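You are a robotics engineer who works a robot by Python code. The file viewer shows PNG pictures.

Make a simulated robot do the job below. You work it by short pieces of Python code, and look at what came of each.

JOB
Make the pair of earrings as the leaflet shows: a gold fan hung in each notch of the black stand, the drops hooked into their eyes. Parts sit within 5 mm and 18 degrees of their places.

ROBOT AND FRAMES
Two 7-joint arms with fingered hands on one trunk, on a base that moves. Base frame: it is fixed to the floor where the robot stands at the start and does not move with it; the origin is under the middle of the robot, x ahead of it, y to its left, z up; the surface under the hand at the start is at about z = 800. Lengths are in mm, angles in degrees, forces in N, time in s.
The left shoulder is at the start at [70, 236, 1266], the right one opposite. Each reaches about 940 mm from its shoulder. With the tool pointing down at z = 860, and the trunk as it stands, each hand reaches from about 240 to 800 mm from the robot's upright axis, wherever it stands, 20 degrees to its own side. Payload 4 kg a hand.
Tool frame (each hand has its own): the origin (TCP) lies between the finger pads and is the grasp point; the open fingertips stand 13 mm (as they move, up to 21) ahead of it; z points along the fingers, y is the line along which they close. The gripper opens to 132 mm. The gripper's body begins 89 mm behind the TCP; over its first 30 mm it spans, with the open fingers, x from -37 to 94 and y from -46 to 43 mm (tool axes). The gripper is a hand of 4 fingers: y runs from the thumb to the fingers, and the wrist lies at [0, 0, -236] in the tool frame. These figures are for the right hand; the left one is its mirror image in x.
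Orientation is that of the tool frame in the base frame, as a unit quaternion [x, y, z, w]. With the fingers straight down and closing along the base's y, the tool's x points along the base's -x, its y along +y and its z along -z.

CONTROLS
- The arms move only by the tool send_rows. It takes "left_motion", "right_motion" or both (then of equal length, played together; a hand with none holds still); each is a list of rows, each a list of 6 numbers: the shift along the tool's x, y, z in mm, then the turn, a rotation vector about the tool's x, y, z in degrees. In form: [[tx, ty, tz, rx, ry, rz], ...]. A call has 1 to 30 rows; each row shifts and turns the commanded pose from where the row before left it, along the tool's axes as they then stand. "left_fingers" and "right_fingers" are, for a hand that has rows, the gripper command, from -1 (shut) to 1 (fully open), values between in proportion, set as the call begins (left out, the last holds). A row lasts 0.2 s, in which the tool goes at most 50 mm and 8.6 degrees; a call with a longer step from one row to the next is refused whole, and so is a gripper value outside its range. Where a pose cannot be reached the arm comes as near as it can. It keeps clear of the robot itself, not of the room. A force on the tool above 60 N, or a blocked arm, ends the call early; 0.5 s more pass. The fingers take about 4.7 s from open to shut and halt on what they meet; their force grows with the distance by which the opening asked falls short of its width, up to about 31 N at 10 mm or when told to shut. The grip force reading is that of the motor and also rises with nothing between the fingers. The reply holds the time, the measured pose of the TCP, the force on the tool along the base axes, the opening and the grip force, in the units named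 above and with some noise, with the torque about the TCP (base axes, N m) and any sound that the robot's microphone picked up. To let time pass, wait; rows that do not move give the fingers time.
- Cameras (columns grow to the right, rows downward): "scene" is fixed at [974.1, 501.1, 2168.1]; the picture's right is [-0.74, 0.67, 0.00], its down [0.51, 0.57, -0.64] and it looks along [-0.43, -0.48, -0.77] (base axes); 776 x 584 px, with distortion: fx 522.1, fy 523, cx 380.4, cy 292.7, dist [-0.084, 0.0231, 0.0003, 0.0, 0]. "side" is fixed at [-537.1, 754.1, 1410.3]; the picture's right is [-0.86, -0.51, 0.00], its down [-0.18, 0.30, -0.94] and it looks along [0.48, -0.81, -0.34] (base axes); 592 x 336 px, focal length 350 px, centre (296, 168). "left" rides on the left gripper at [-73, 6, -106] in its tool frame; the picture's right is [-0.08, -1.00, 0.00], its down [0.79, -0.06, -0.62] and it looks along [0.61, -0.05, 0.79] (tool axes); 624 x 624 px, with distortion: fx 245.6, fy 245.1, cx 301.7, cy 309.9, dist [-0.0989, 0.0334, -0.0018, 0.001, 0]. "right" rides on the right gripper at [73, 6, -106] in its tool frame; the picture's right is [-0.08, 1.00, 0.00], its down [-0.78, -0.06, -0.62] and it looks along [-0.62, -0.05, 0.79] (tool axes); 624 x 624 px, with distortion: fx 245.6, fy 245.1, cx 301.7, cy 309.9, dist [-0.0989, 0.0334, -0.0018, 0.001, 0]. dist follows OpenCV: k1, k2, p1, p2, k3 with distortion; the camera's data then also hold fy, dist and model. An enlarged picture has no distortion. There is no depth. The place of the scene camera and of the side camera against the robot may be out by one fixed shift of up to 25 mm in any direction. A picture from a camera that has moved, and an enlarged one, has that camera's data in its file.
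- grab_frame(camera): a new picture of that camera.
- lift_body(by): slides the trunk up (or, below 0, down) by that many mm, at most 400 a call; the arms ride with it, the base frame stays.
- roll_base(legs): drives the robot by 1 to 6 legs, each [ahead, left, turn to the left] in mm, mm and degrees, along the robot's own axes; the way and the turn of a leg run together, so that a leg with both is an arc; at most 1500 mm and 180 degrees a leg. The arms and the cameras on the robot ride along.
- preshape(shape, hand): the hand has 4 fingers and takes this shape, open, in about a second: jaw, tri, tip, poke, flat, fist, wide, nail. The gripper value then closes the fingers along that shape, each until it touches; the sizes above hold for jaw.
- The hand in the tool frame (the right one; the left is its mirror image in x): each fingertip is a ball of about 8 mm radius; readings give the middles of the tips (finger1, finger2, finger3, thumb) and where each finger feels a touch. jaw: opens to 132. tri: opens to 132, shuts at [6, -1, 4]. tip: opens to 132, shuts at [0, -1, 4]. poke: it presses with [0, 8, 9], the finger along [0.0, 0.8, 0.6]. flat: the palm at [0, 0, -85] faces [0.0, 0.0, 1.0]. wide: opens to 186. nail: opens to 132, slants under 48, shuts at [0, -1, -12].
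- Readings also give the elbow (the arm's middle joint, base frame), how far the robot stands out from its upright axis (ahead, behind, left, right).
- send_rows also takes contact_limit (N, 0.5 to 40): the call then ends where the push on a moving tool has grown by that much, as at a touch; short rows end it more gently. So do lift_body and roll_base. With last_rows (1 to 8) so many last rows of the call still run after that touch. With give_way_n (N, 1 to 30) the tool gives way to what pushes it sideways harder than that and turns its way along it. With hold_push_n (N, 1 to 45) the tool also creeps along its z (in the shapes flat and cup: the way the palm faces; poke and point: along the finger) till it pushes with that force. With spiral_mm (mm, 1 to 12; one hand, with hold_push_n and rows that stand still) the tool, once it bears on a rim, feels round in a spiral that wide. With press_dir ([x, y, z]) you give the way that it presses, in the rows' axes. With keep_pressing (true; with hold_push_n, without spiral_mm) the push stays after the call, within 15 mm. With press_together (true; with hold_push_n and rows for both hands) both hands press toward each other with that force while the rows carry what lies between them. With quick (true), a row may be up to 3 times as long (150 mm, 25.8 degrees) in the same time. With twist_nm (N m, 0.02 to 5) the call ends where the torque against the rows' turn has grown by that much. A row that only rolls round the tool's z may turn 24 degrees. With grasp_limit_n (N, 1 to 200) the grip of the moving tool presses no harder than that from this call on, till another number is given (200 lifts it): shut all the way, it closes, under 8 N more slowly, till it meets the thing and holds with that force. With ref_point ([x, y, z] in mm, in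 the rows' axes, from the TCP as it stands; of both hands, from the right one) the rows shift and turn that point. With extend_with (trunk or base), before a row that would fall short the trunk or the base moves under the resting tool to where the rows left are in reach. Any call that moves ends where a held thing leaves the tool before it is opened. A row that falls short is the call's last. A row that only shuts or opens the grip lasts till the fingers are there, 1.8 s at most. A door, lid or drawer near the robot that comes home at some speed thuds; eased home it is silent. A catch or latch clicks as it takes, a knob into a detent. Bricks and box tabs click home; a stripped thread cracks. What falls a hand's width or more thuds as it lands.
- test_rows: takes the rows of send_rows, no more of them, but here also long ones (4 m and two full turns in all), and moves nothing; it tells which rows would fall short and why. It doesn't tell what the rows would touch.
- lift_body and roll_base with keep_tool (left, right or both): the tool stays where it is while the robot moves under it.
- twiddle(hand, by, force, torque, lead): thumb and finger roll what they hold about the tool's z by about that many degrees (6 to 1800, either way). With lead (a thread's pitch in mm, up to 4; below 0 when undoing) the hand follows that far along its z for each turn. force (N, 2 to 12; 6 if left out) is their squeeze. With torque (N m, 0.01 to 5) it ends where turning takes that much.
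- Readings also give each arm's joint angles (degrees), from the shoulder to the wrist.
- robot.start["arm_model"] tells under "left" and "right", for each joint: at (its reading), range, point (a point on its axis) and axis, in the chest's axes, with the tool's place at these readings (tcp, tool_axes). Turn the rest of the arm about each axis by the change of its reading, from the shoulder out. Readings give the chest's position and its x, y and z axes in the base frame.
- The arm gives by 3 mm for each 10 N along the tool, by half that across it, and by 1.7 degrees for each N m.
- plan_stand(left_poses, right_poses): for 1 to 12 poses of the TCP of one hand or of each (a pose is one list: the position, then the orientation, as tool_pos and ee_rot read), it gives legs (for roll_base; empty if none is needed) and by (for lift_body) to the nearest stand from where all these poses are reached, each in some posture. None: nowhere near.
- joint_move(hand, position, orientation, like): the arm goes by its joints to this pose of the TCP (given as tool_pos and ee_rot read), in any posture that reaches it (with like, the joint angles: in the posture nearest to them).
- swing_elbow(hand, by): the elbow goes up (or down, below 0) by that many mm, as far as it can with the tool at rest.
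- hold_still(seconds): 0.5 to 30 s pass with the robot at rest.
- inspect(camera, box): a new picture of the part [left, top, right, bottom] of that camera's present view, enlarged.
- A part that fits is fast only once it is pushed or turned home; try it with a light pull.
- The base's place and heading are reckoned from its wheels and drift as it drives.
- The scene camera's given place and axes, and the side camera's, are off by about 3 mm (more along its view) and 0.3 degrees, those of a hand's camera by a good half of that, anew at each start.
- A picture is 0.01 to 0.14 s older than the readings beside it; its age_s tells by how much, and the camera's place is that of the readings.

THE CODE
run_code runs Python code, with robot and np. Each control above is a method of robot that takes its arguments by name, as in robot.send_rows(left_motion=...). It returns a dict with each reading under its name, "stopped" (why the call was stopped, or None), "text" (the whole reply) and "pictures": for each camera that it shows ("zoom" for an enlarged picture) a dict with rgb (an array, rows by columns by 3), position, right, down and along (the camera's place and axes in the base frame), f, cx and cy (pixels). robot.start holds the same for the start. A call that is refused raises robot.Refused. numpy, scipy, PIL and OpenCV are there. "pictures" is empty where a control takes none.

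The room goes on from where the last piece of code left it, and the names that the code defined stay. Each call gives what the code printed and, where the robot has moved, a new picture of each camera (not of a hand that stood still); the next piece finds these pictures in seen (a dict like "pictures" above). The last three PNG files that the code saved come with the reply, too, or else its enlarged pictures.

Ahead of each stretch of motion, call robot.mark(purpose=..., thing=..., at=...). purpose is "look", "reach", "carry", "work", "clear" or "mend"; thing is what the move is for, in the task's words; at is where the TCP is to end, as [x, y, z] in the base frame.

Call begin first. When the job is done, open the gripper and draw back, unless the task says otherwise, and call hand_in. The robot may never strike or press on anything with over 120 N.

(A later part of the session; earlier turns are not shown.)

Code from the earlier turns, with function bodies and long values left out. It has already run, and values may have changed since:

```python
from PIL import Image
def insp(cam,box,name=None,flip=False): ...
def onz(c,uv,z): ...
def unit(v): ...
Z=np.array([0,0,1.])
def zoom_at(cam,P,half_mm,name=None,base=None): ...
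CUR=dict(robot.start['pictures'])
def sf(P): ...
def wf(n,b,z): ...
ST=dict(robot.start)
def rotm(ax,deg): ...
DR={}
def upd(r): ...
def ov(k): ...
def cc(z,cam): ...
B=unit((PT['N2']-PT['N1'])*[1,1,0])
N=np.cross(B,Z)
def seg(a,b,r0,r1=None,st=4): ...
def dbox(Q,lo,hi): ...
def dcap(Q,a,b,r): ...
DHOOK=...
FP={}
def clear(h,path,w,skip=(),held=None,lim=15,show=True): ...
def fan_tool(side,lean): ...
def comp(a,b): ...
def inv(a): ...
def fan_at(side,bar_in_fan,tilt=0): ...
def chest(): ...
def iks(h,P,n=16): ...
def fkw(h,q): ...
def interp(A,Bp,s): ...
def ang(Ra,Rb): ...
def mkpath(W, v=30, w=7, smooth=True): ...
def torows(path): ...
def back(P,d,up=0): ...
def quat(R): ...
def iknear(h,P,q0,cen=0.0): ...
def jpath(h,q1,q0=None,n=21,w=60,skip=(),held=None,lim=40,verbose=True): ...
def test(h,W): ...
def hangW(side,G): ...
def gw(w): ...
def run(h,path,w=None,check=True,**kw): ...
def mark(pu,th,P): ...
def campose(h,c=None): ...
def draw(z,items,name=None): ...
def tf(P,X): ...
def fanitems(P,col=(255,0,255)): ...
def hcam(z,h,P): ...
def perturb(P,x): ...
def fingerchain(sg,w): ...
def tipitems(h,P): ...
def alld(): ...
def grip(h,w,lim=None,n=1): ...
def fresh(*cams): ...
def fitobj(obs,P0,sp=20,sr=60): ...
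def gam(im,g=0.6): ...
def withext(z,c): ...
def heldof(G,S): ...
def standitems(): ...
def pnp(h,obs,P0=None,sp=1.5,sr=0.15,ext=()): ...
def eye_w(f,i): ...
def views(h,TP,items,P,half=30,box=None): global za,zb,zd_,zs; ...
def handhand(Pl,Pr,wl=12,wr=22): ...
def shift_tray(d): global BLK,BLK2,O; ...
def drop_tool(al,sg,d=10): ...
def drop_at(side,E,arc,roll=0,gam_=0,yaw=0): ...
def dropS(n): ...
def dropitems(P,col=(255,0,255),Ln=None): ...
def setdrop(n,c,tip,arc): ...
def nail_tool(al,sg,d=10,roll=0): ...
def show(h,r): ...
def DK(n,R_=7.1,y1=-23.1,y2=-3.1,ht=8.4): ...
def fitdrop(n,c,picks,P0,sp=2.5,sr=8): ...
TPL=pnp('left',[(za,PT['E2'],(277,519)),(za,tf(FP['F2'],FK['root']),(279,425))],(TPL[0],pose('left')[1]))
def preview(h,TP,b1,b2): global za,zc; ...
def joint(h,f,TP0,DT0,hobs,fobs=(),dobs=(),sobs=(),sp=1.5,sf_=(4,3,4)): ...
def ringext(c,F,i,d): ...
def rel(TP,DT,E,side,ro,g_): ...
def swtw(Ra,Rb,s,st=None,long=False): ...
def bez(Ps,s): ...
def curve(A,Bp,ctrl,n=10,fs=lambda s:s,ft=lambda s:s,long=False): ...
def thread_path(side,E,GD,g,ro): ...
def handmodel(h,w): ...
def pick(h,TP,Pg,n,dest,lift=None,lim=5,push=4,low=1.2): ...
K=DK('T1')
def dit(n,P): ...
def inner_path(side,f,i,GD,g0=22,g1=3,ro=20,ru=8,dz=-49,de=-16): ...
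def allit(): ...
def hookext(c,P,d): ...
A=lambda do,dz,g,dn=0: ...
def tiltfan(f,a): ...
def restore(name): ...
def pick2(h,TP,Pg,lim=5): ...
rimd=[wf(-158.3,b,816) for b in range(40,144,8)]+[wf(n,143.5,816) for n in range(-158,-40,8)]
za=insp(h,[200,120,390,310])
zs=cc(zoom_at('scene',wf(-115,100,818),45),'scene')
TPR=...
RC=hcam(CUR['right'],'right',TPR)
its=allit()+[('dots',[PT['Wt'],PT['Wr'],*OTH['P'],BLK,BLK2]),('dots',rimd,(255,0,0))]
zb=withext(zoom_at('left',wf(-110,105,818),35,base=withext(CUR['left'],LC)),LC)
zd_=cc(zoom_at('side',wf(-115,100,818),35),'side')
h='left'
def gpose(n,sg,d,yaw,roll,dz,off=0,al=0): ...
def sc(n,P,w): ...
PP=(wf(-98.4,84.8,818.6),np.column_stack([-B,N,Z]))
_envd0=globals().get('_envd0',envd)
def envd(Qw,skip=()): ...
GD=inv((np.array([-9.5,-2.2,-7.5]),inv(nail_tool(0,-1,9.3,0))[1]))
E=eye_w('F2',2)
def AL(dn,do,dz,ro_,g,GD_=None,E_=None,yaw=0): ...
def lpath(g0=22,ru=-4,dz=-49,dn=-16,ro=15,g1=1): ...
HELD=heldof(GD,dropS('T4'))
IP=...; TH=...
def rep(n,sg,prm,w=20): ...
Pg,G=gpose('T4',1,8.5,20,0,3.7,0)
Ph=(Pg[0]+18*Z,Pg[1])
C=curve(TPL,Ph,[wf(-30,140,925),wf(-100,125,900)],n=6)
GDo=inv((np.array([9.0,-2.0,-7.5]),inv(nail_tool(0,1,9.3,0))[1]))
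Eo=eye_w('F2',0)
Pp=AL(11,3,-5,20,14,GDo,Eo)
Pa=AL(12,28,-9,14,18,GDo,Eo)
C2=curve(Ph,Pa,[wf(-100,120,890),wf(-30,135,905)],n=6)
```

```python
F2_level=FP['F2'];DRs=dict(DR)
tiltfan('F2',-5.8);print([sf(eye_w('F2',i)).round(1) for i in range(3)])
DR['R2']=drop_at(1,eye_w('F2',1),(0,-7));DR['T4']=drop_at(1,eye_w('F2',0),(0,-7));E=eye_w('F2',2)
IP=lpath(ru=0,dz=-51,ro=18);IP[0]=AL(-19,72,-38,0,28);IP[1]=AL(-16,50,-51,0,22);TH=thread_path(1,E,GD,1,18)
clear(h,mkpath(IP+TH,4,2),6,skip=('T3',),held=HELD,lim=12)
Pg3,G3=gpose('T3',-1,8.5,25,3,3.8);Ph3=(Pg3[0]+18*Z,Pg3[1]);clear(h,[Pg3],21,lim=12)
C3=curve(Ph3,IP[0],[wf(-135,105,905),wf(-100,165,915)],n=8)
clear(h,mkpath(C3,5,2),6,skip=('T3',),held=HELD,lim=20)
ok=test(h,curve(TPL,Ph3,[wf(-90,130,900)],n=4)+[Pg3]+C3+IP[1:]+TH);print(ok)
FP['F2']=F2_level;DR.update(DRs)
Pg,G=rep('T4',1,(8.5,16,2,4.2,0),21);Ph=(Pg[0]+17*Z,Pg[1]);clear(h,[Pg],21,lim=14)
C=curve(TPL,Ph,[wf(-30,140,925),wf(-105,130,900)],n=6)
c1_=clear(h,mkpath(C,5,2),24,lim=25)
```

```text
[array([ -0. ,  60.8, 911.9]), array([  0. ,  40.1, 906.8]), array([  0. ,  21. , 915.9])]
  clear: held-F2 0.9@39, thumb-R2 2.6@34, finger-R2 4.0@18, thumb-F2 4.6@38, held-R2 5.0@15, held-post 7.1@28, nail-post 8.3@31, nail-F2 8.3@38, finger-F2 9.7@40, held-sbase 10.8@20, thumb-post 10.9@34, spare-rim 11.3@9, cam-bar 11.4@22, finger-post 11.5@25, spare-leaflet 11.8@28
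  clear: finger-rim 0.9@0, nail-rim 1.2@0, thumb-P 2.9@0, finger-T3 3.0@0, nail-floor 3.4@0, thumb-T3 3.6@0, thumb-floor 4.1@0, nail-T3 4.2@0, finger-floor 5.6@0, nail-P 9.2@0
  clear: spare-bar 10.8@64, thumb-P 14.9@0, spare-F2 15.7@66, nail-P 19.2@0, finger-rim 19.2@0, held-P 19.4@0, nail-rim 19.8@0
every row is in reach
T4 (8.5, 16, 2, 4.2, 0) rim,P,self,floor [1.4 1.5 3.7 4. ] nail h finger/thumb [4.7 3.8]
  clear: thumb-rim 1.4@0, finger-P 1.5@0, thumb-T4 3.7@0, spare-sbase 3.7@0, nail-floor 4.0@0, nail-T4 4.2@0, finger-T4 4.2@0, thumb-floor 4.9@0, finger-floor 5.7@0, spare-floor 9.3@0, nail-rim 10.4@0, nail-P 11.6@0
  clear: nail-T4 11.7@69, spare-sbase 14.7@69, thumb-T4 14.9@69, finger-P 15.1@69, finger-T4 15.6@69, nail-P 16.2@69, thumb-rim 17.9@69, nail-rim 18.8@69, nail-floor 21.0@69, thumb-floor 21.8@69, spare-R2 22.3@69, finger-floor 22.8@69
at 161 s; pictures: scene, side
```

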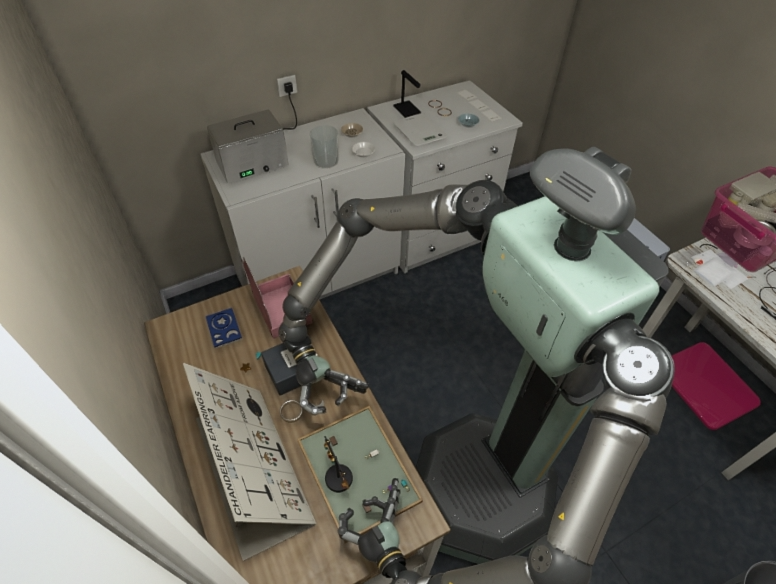

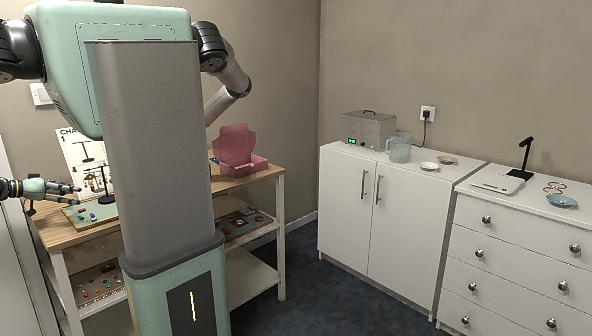

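```python
zP0=cc(zoom_at('side',wf(-115,100,818),35),'side')
mark('reach','teal drop',Pg)
pth=mkpath(C,25,8);print(len(pth))
r=run(h,pth,w=21);TP=Ph;show(h,r)
def nailit(h,TP): return [('dots',tf(TP,handmodel(h,ST[h+'_grip_width'])['nail'][:,:3]),(255,0,0))]
def pickviews(n):
    global za,zb,zd_,zs,its
    fresh('left','right')
    its=alld()+dit(n,DR[n])+dropitems(PP,Ln=21.5)+tipitems(h,TP)+nailit(h,TP)+[('dots',rimd,(255,0,0))]
    za=insp(h,[200,185,400,385]);zb=withext(zoom_at('right',tf(DR[n],[0,-9,8]),30,base=withext(CUR['right'],RC)),RC)
    Image.fromarray(gam(np.hstack([draw(hcam(za,h,TP),its),draw(zb,its)[::-1,::-1]]),0.7)).save('a.png')
    zd_=cc(zoom_at('side',tf(DR[n],[0,-9,8]),35),'side');Image.fromarray(gam(draw(zd_,its),0.8)).resize((1184,672),Image.BICUBIC).save('b.png')
    zs=cc(zoom_at('scene',tf(DR[n],[0,-9,8]),45),'scene');Image.fromarray(gam(draw(zs,its),0.8)).save('c.png')
pickviews('T4')
```

```text
19
left t 164.7 at [-99.37 115.85 828.3 ] err [-0.17 -1.41 -2.5 ] 0.79 deg w 21.2 gf 0.1 F [-0.1, 0.8, -0.7] q [77.1, 19.2, -117.1, 93.0, -56.8, -14.8, 99.1]
164.7 [-99.37 115.85 828.3 ] w 21.2 gf 0.1 F [-0.1, 0.8, -0.7] None 
  tips [[-23.2, 101.2, -10.7], [0.5, 17.9, -11.1], [23.6, 102.4, -12.3], [0.1, -20.2, -13.6]] touch None 
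   []
at 165 s; pictures: scene, left, side, a.png, b.png, c.png
```

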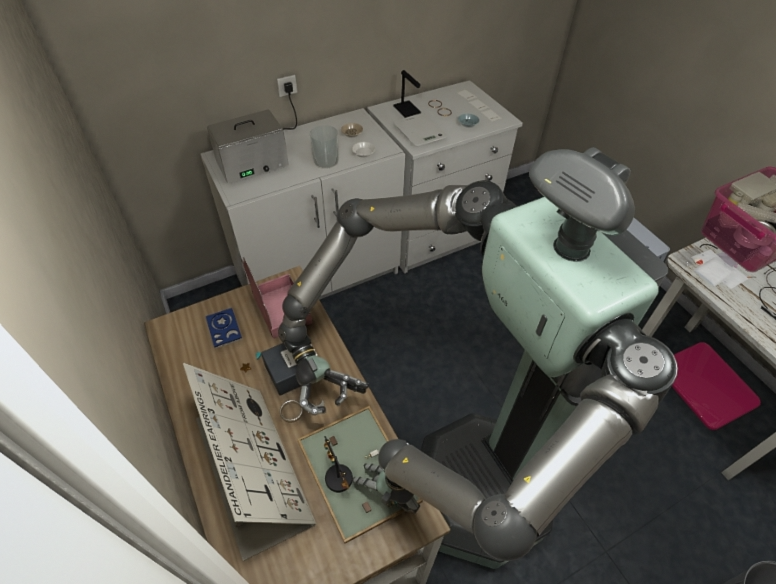

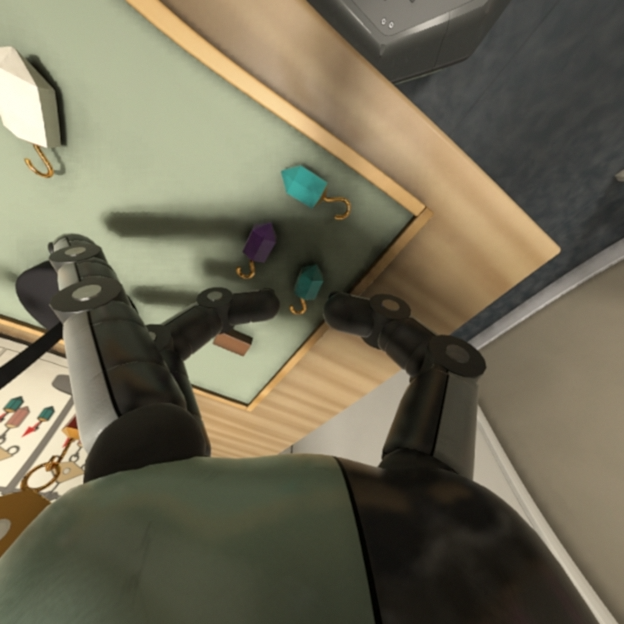

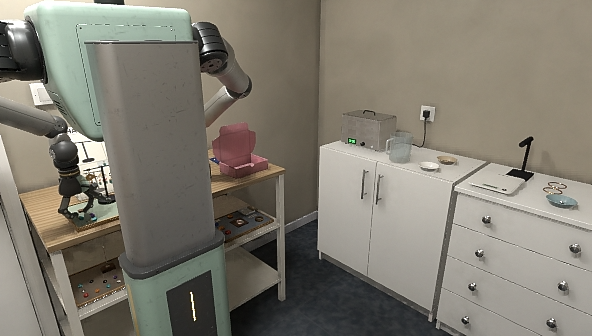

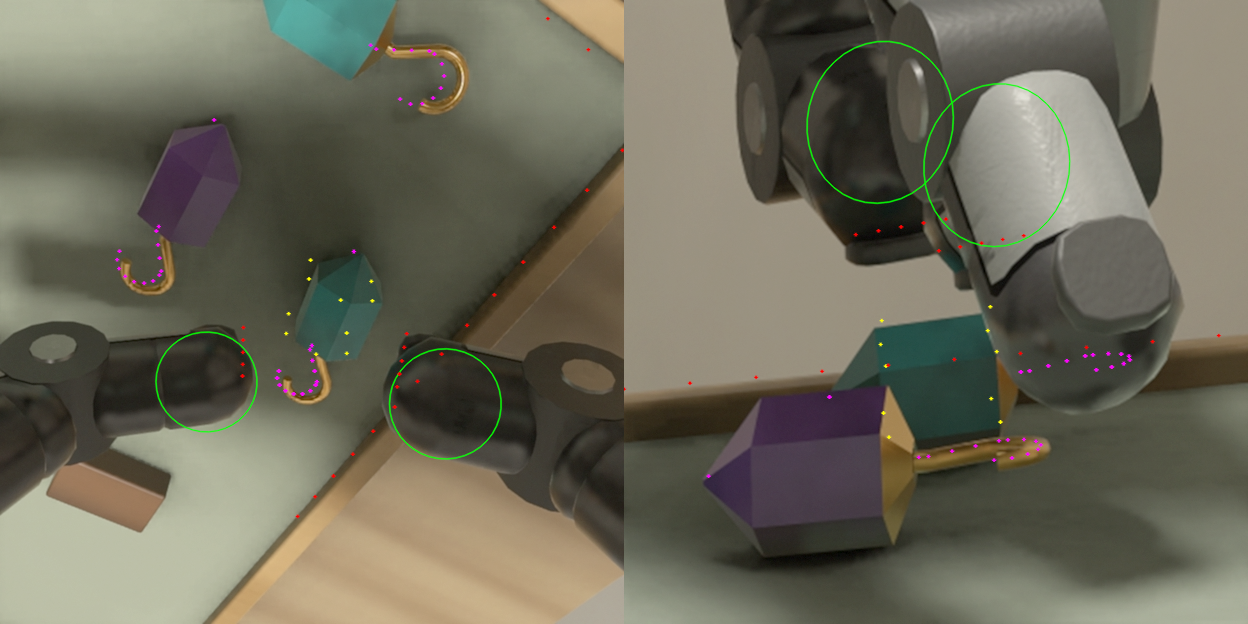

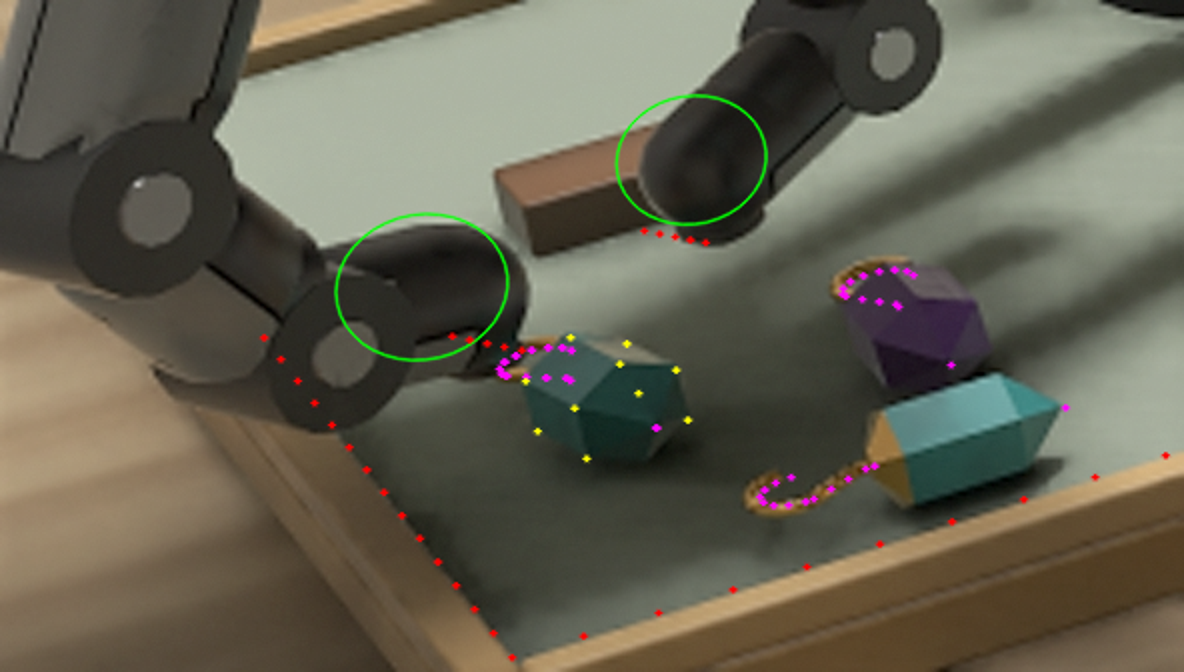

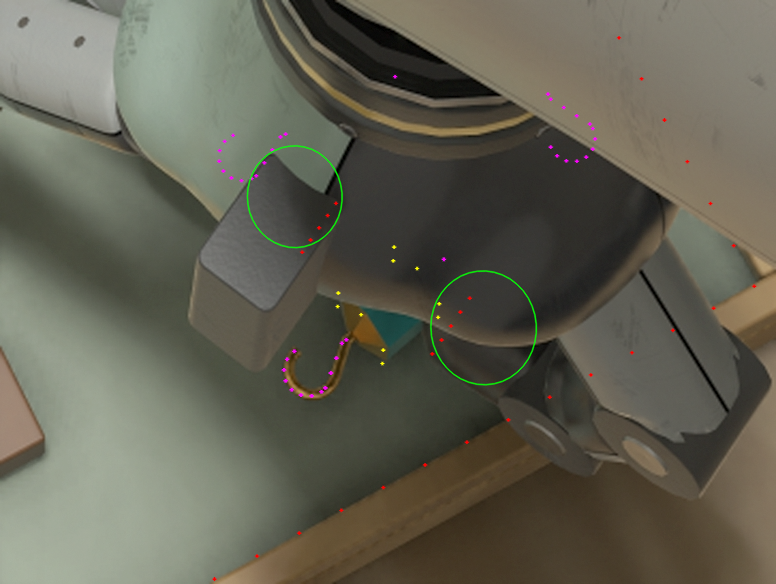

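```python
z0=TP[0][2]-1.9
TPn=pnp(h,[(za,tf(PP,[0,-21.5,0]),(222,123)),(za,tf(DR['T4'],[0,-21.5,0]),(362,250)),(za,tf(DR['T4'],K['ht']),(286,382)),(za,tf(PP,K['ht']),(125,264)),(za,DR['T3'][0],(388,49))],(TP[0]-1.9*Z,TP[1]),sp=1.5,sr=0.3)
print(sf(TPn[0]),z0)
c=hcam(za,h,TPn);rv=unit(DR['T4'][0]-c['position']);TP=(TPn[0]+rv*(z0-TPn[0][2])/rv[2],TPn[1]);print(sf(TP[0]))
c=hcam(za,h,TP)
def lying(c,tip,ht,Ln=21.5):
    t=onz(c,tip,818.6);a=onz(c,ht,818.6);v=a-t;e1=rotm(Z,np.degrees(np.arctan2(4,Ln+8.4)))@unit(v);R=np.column_stack([np.cross(e1,Z),e1,Z])
    p=((t+Ln*e1)+(a-R@[4,8.4,0]))/2;print('root',sf(p),'ang',np.degrees(np.arctan2(e1@B,e1@N)),'len',np.linalg.norm(v));return p,R
DR['T4']=lying(c,(362,250),(286,382));PP=lying(c,(222,123),(125,264))
print('rim',[sf(onz(c,uv,816)).round(1) for uv in[(623,165),(470,335),(222,622)]])
for prm in[(8.5,16,2,4.2,0),(8.5,14,2,4.2,0),(8.5,14,3,4.2,0),(8.5,18,2,4.0,0)]:
    Pg,G=rep('T4',1,prm,21.2);clear(h,[Pg],21.2,lim=6)
pickviews('T4')
```

```text
pnp left dNBZ [ 1.25 -1.45 -1.61] [0.05 0.07 0.03] res [ 0.3  1.1  1.5  5.4  0.2 -0.9 -0.5 -2.9 -2.2 -0.2] sd [0.37 0.19 0.93]
[-97.96 115.82 827.29] 828.9000000000001
[-98.94 115.27 828.9 ]
root [-92.19 119.64 818.6 ] ang 13.4771580288051 len 32.08817537666985
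root [-98.42  84.59 818.6 ] ang 1.444984718554625 len 31.38739927779415
rim [array([-148.3,  142.5,  816. ]), array([-109.1,  142.5,  816. ]), array([ -0.4, 144.8, 816. ])]
T4 (8.5, 16, 2, 4.2, 0) rim,P,self,floor [1.5 1.5 3.8 4. ] nail h finger/thumb [4.7 3.8]
  clear: finger-P 1.5@0, thumb-rim 1.5@0, spare-sbase 3.6@0, thumb-T4 3.8@0, nail-floor 4.0@0, nail-T4 4.3@0, finger-T4 4.3@0, thumb-floor 4.9@0, finger-floor 5.7@0
T4 (8.5, 14, 2, 4.2, 0) rim,P,self,floor [1.4 1.2 3.9 4. ] nail h finger/thumb [4.7 3.8]
  clear: finger-P 1.2@0, thumb-rim 1.4@0, spare-sbase 3.5@0, thumb-T4 3.9@0, nail-floor 4.0@0, finger-T4 4.4@0, nail-T4 4.5@0, thumb-floor 4.9@0, finger-floor 5.7@0
T4 (8.5, 14, 3, 4.2, 0) rim,P,self,floor [0.9 1.6 3.8 3.7] nail h finger/thumb [4.8 3.7]
  clear: thumb-rim 0.9@0, finger-P 1.6@0, nail-floor 3.7@0, thumb-T4 3.8@0, spare-sbase 4.2@0, nail-T4 4.4@0, finger-T4 4.5@0, thumb-floor 4.5@0
T4 (8.5, 18, 2, 4.0, 0) rim,P,self,floor [1.4 1.7 3.5 3.8] nail h finger/thumb [4.5 3.6]
  clear: thumb-rim 1.4@0, finger-P 1.7@0, thumb-T4 3.5@0, nail-floor 3.8@0, spare-sbase 4.1@0, nail-T4 4.2@0, finger-T4 4.2@0, thumb-floor 4.7@0, finger-floor 5.5@0
at 165 s; pictures: a.png, b.png, c.png
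```

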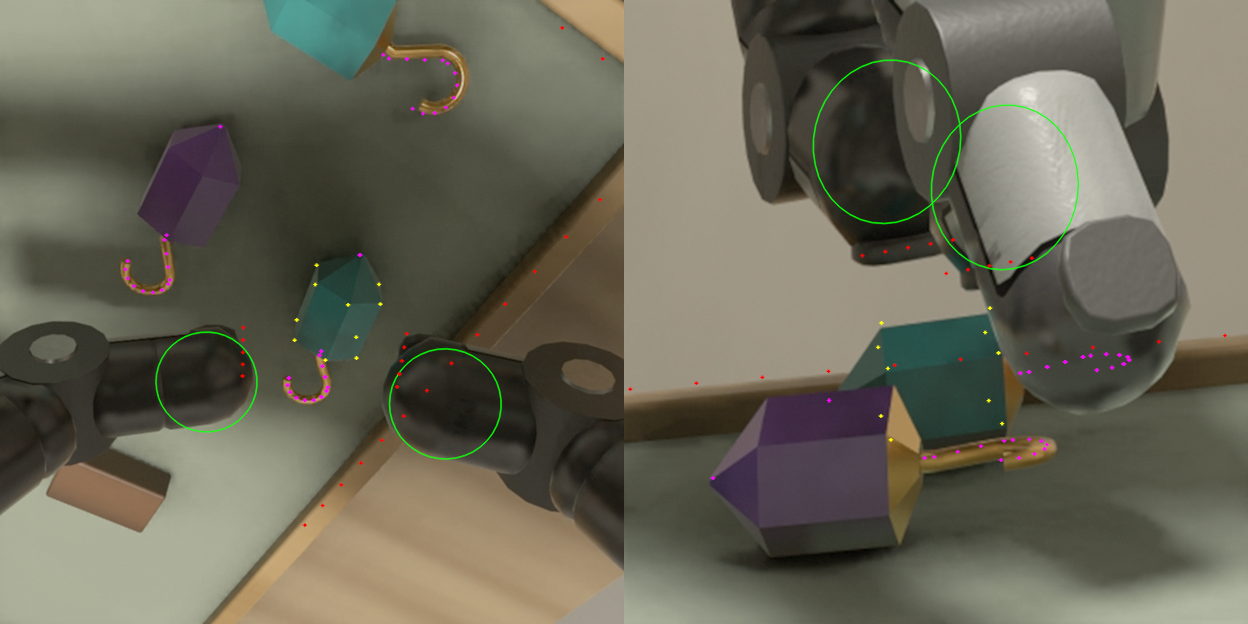

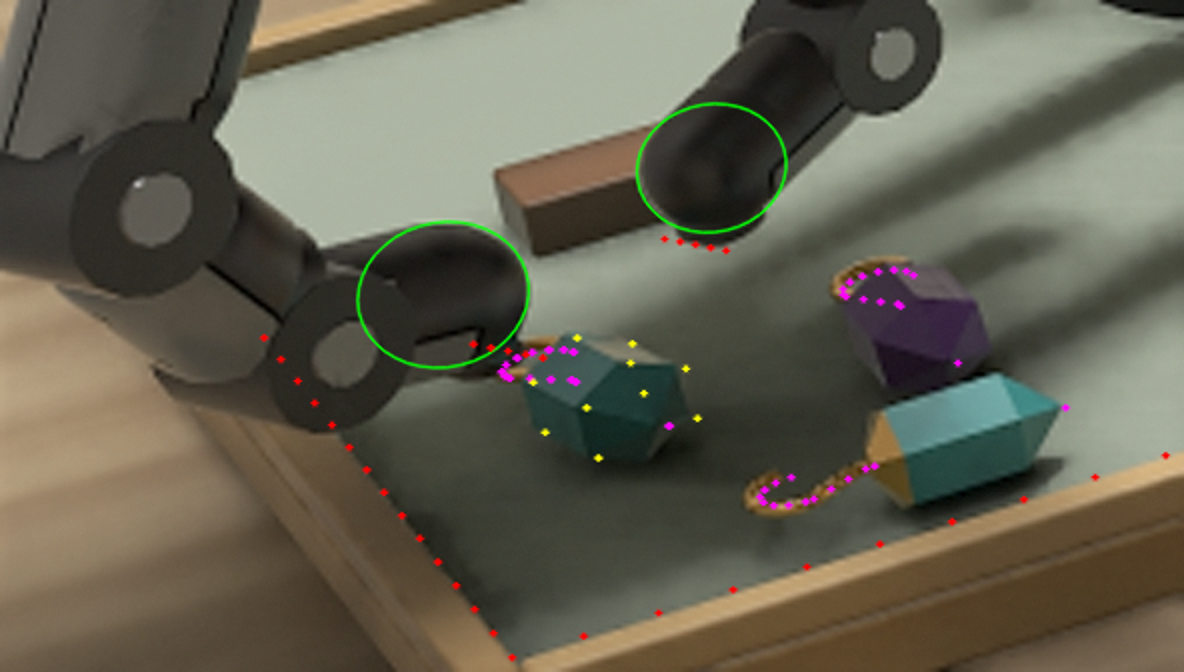

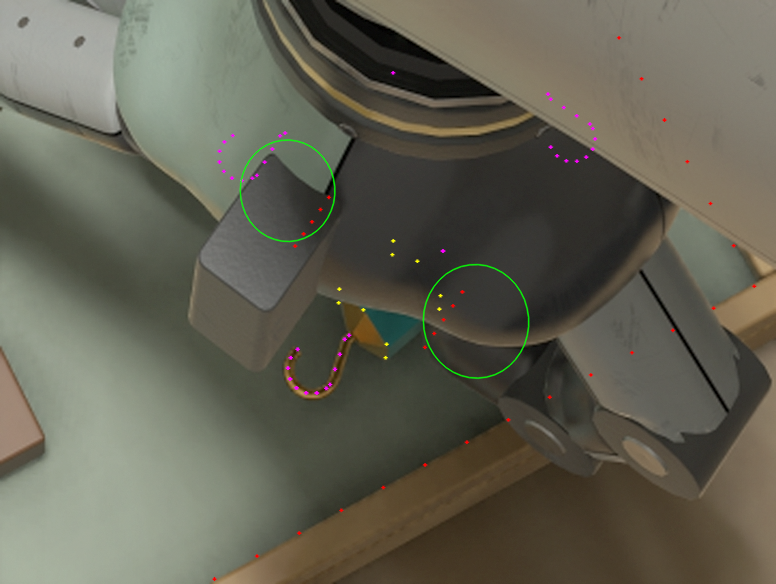

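```python
Pg,G=rep('T4',1,(8.5,17,2,4.1,0),21.2)
P1=(Pg[0]+2.5*Z,Pg[1])
r=run(h,mkpath([TP,(Pg[0]+10*Z,Pg[1]),P1],[5,4],3));show(h,r);TP=P1
pickviews('T4')
```

```text
T4 (8.5, 17, 2, 4.1, 0) rim,P,self,floor [1.5 1.6 3.6 3.9] nail h finger/thumb [4.6 3.7]
left t 166.5 at [-98.8  117.97 817.  ] err [1.   1.43 0.8 ] 0.84 deg w 21.2 gf 0.1 F [0.0, 0.4, -0.3] q [75.4, 18.8, -116.9, 91.0, -56.4, -15.3, 100.7]
166.5 [-98.8  117.97 817.  ] w 21.2 gf 0.1 F [0.0, 0.4, -0.3] None 
  tips [[-23.2, 101.2, -10.7], [0.5, 17.9, -11.1], [23.6, 102.4, -12.3], [0.1, -20.2, -13.6]] touch None 
   []
at 167 s; pictures: scene, left, side, a.png, b.png, c.png
```

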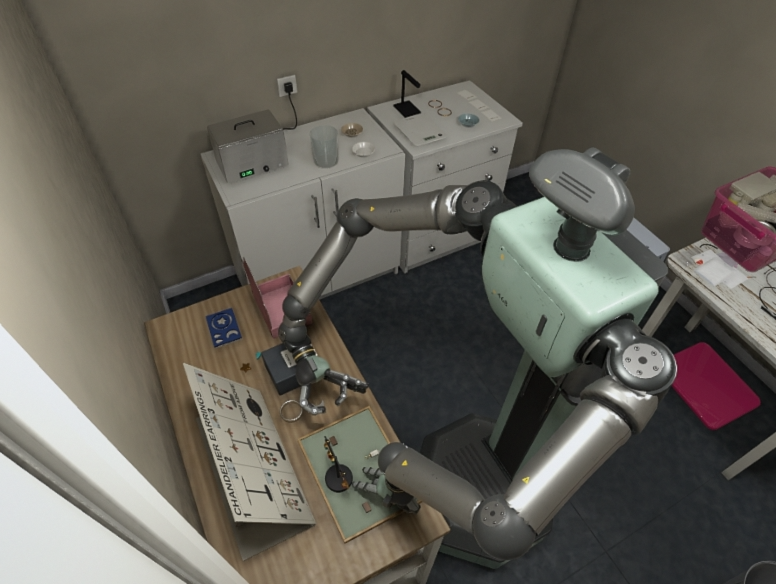

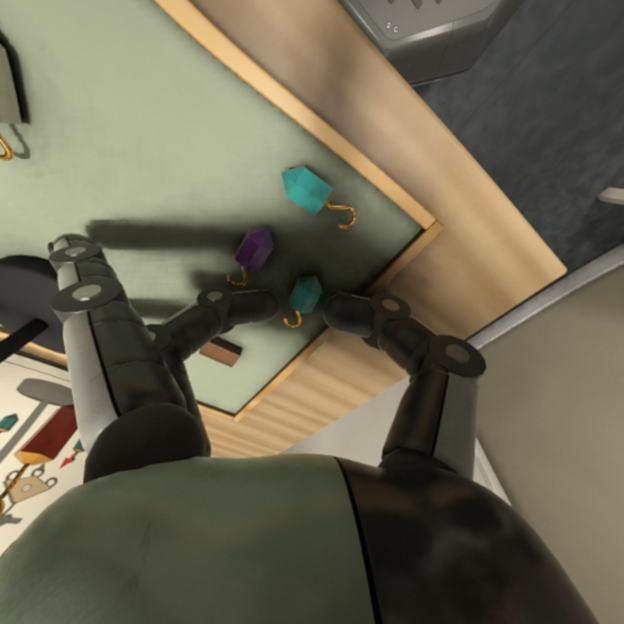

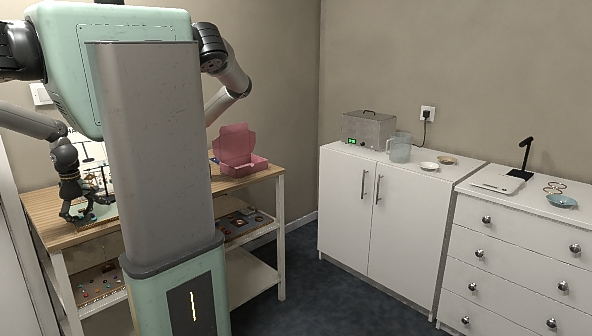

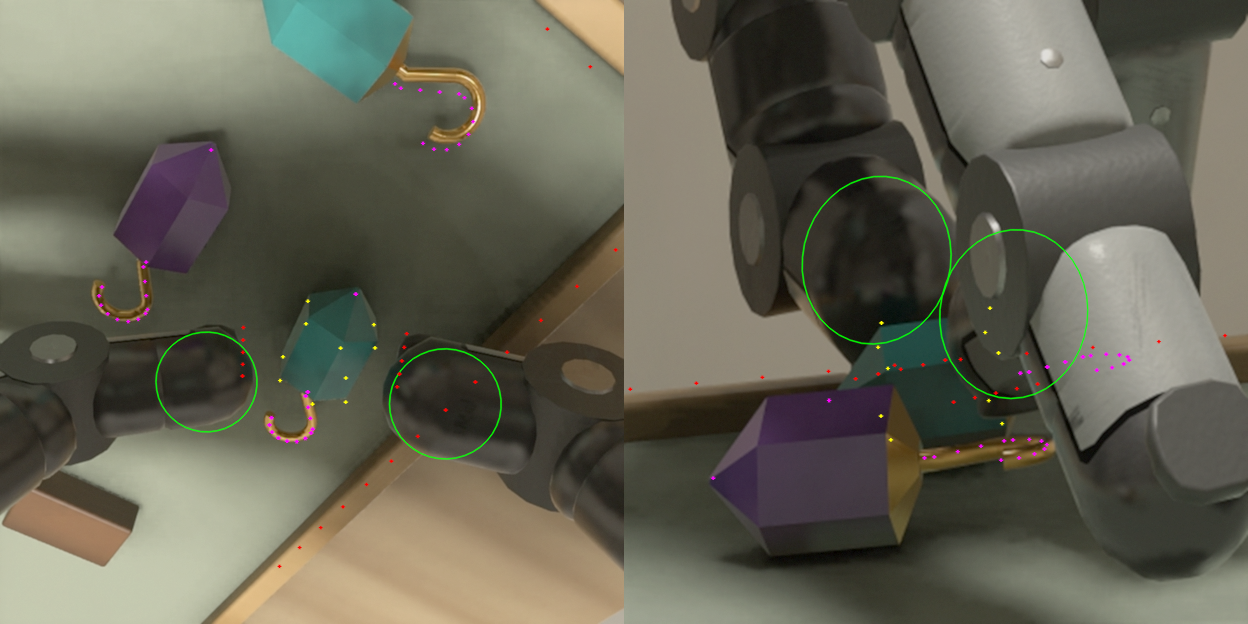

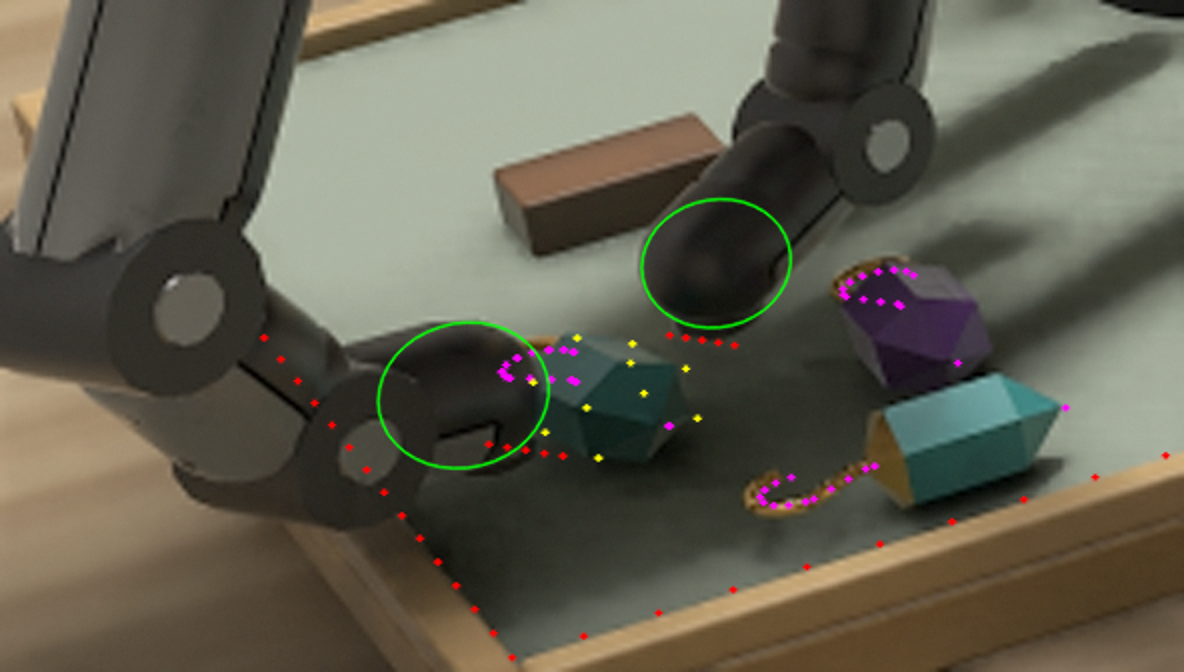

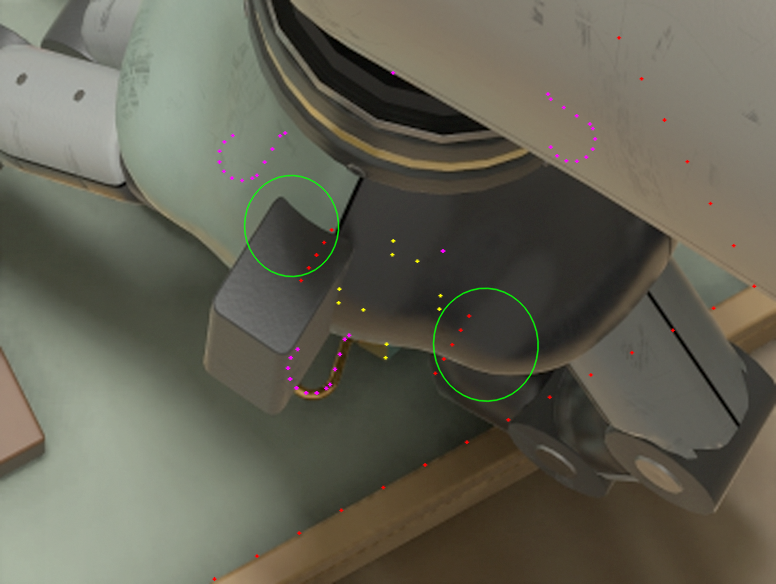

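```python
Pg=(Pg[0]-0.2*Z,Pg[1])
r=run(h,[TP,interp(TP,Pg,.6),Pg]);TP=Pg;print(r.get(h+'_touch'))
if not r['stopped'] and r.get(h+'_touch') is None:
    r=upd(robot.send_rows(**{h+'_motion':[[0]*6]*2,h+'_fingers':-1},grasp_limit_n=5));show(h,r)
pickviews('T4')
```

```text
left t 167.4 at [-100.28  119.23  814.  ] err [-0.48  2.69  0.5 ] 0.84 deg w 21.2 gf 0.1 F [0.6, -0.2, 0.2] q [75.1, 18.8, -117.0, 90.7, -56.1, -15.4, 100.4]
None
169.1 [-100.08  118.87  814.2 ] w 5.9 gf 4.4 F [0.5, -0.2, 0.3] [0.05, 0.11, 0.04] 
  tips [[-22.9, 92.2, -3.3], [-0.3, 9.3, -10.4], [23.6, 90.3, -3.3], [0.4, -14.4, -11.9]] touch [None, [-0.4, 4.4, -5.3], None, [-0.4, -7.7, -4.9]] 
   []
at 169 s; pictures: scene, left, side, a.png, b.png, c.png
```

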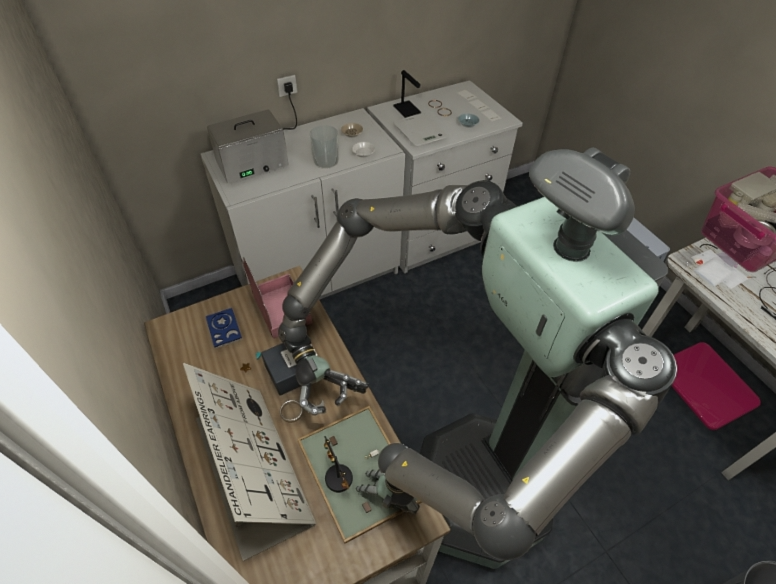

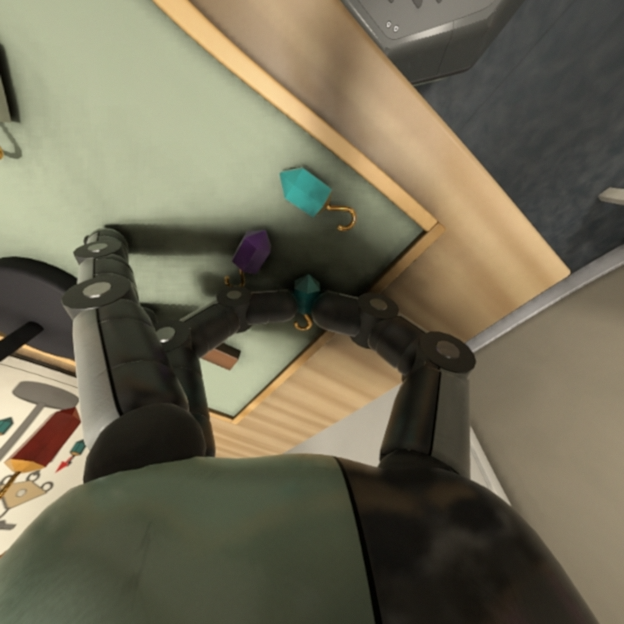

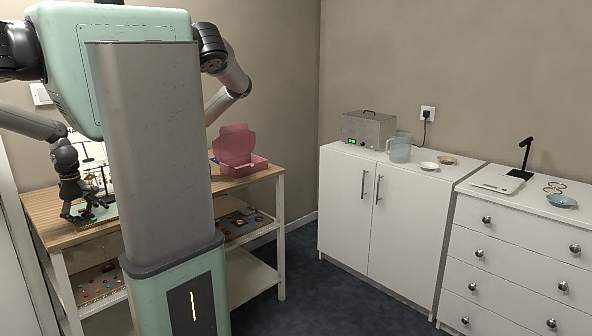

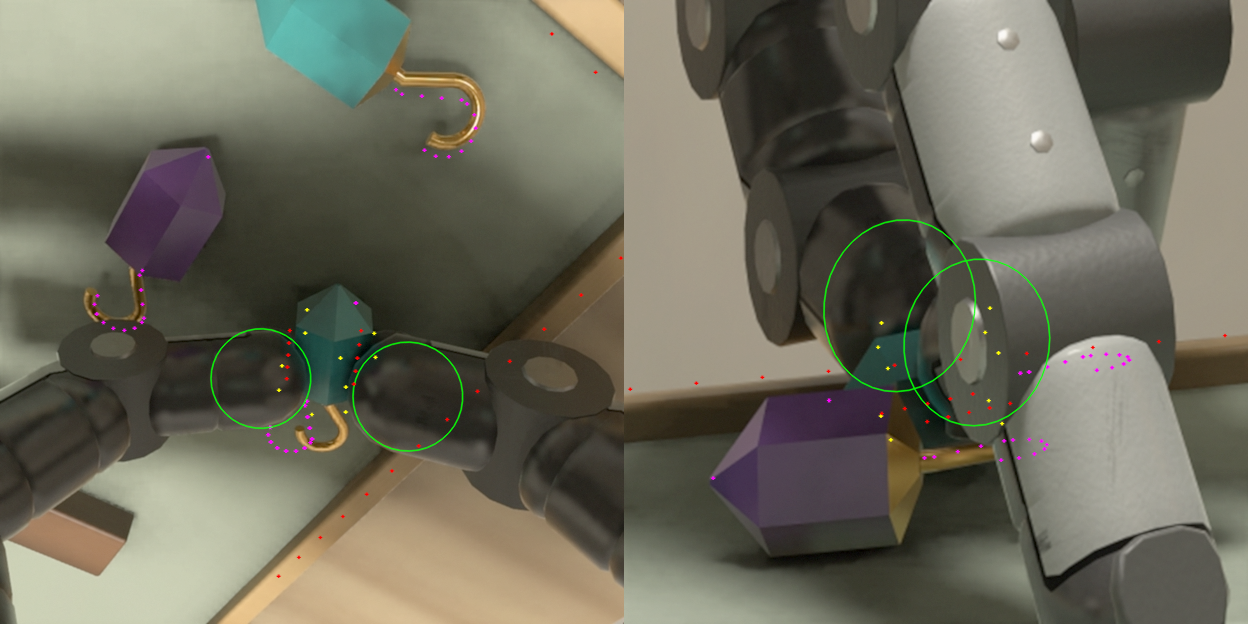

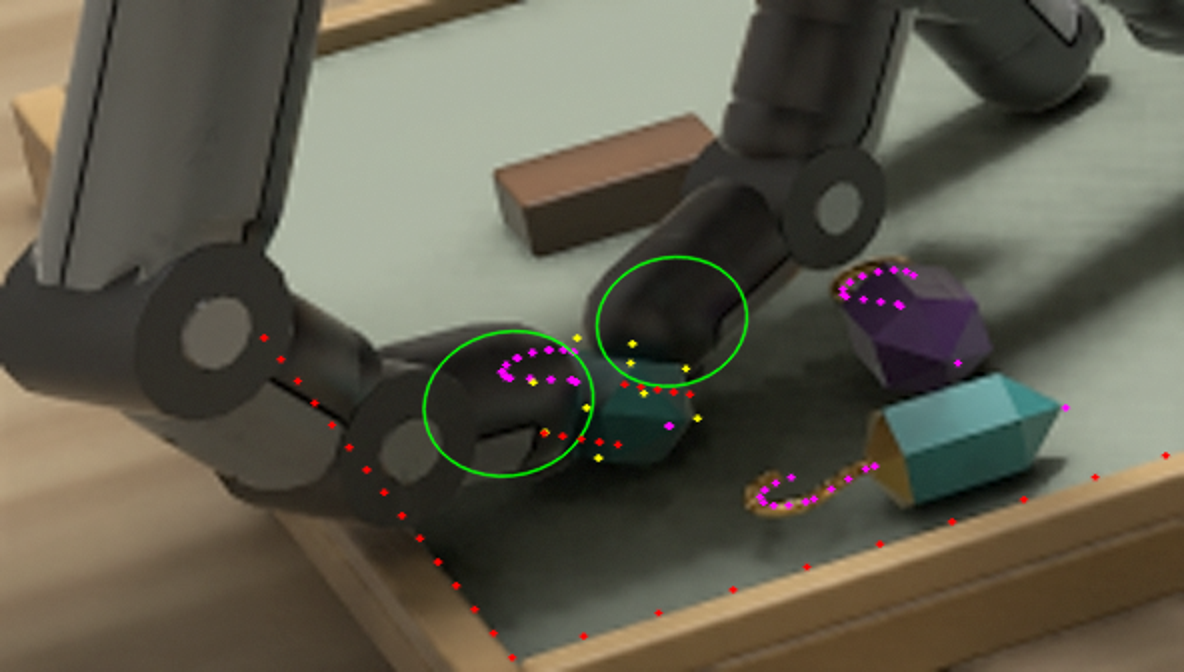

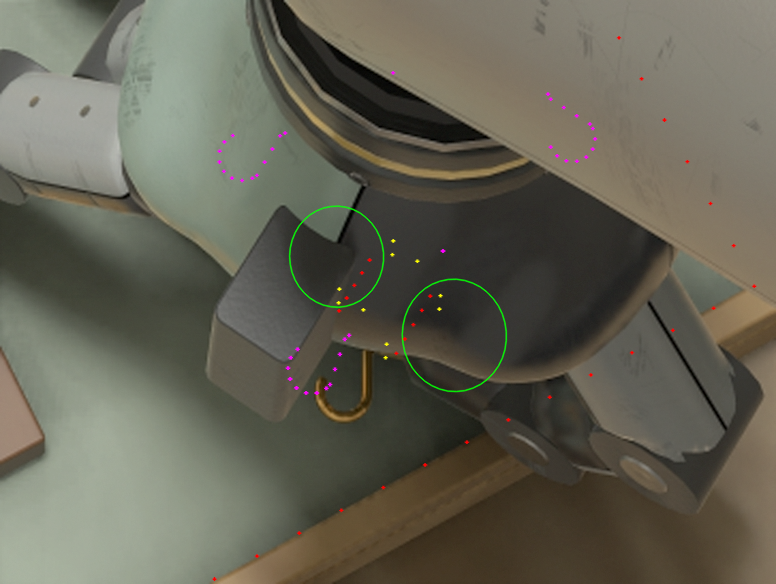

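```python
Eo=eye_w('F2',0)
mark('carry','teal drop',thread_path(1,Eo,GDo,14,20)[-1])
za0=insp(h,[250,255,360,365])
P2=(Pg[0]+16*Z,Pg[1]);r=run(h,[Pg,(Pg[0]+3*Z,Pg[1]),(Pg[0]+8*Z,Pg[1]),(Pg[0]+13*Z,Pg[1]),P2]);show(h,r);TP=P2
fresh('left','right');za=insp(h,[250,255,360,365]);Image.fromarray(gam(np.hstack([za['rgb'],za0['rgb']]),0.6)).save('a.png')
zb=withext(zoom_at('right',tf(TP,[0,0,-5]),25,base=withext(CUR['right'],RC)),RC);Image.fromarray(gam(zb['rgb'][::-1,::-1],0.7)).save('b.png')
zd_=cc(zoom_at('side',tf(TP,[0,0,-5]),25),'side');Image.fromarray(gam(zd_['rgb'][60:280,150:450],0.6)).resize((900,660),Image.BICUBIC).save('c.png')
```

```text
left t 170.3 at [-98.29 118.   829.3 ] err [ 1.5   1.46 -0.2 ] 0.45 deg w 5.8 gf 5.0 F [0.1, 0.1, 0.0] q [76.4, 19.7, -115.8, 93.0, -58.0, -15.3, 102.3]
170.3 [-98.29 118.   829.3 ] w 5.8 gf 5.0 F [0.1, 0.1, 0.0] None 
  tips [[-22.8, 85.0, 0.6], [-0.3, 9.3, -10.4], [22.0, 83.2, 2.2], [0.4, -14.4, -11.9]] touch [None, [-0.2, 4.5, -5.3], None, [-0.2, -8.0, -4.7]] 
   []
at 170 s; pictures: scene, left, side, a.png, b.png, c.png
```

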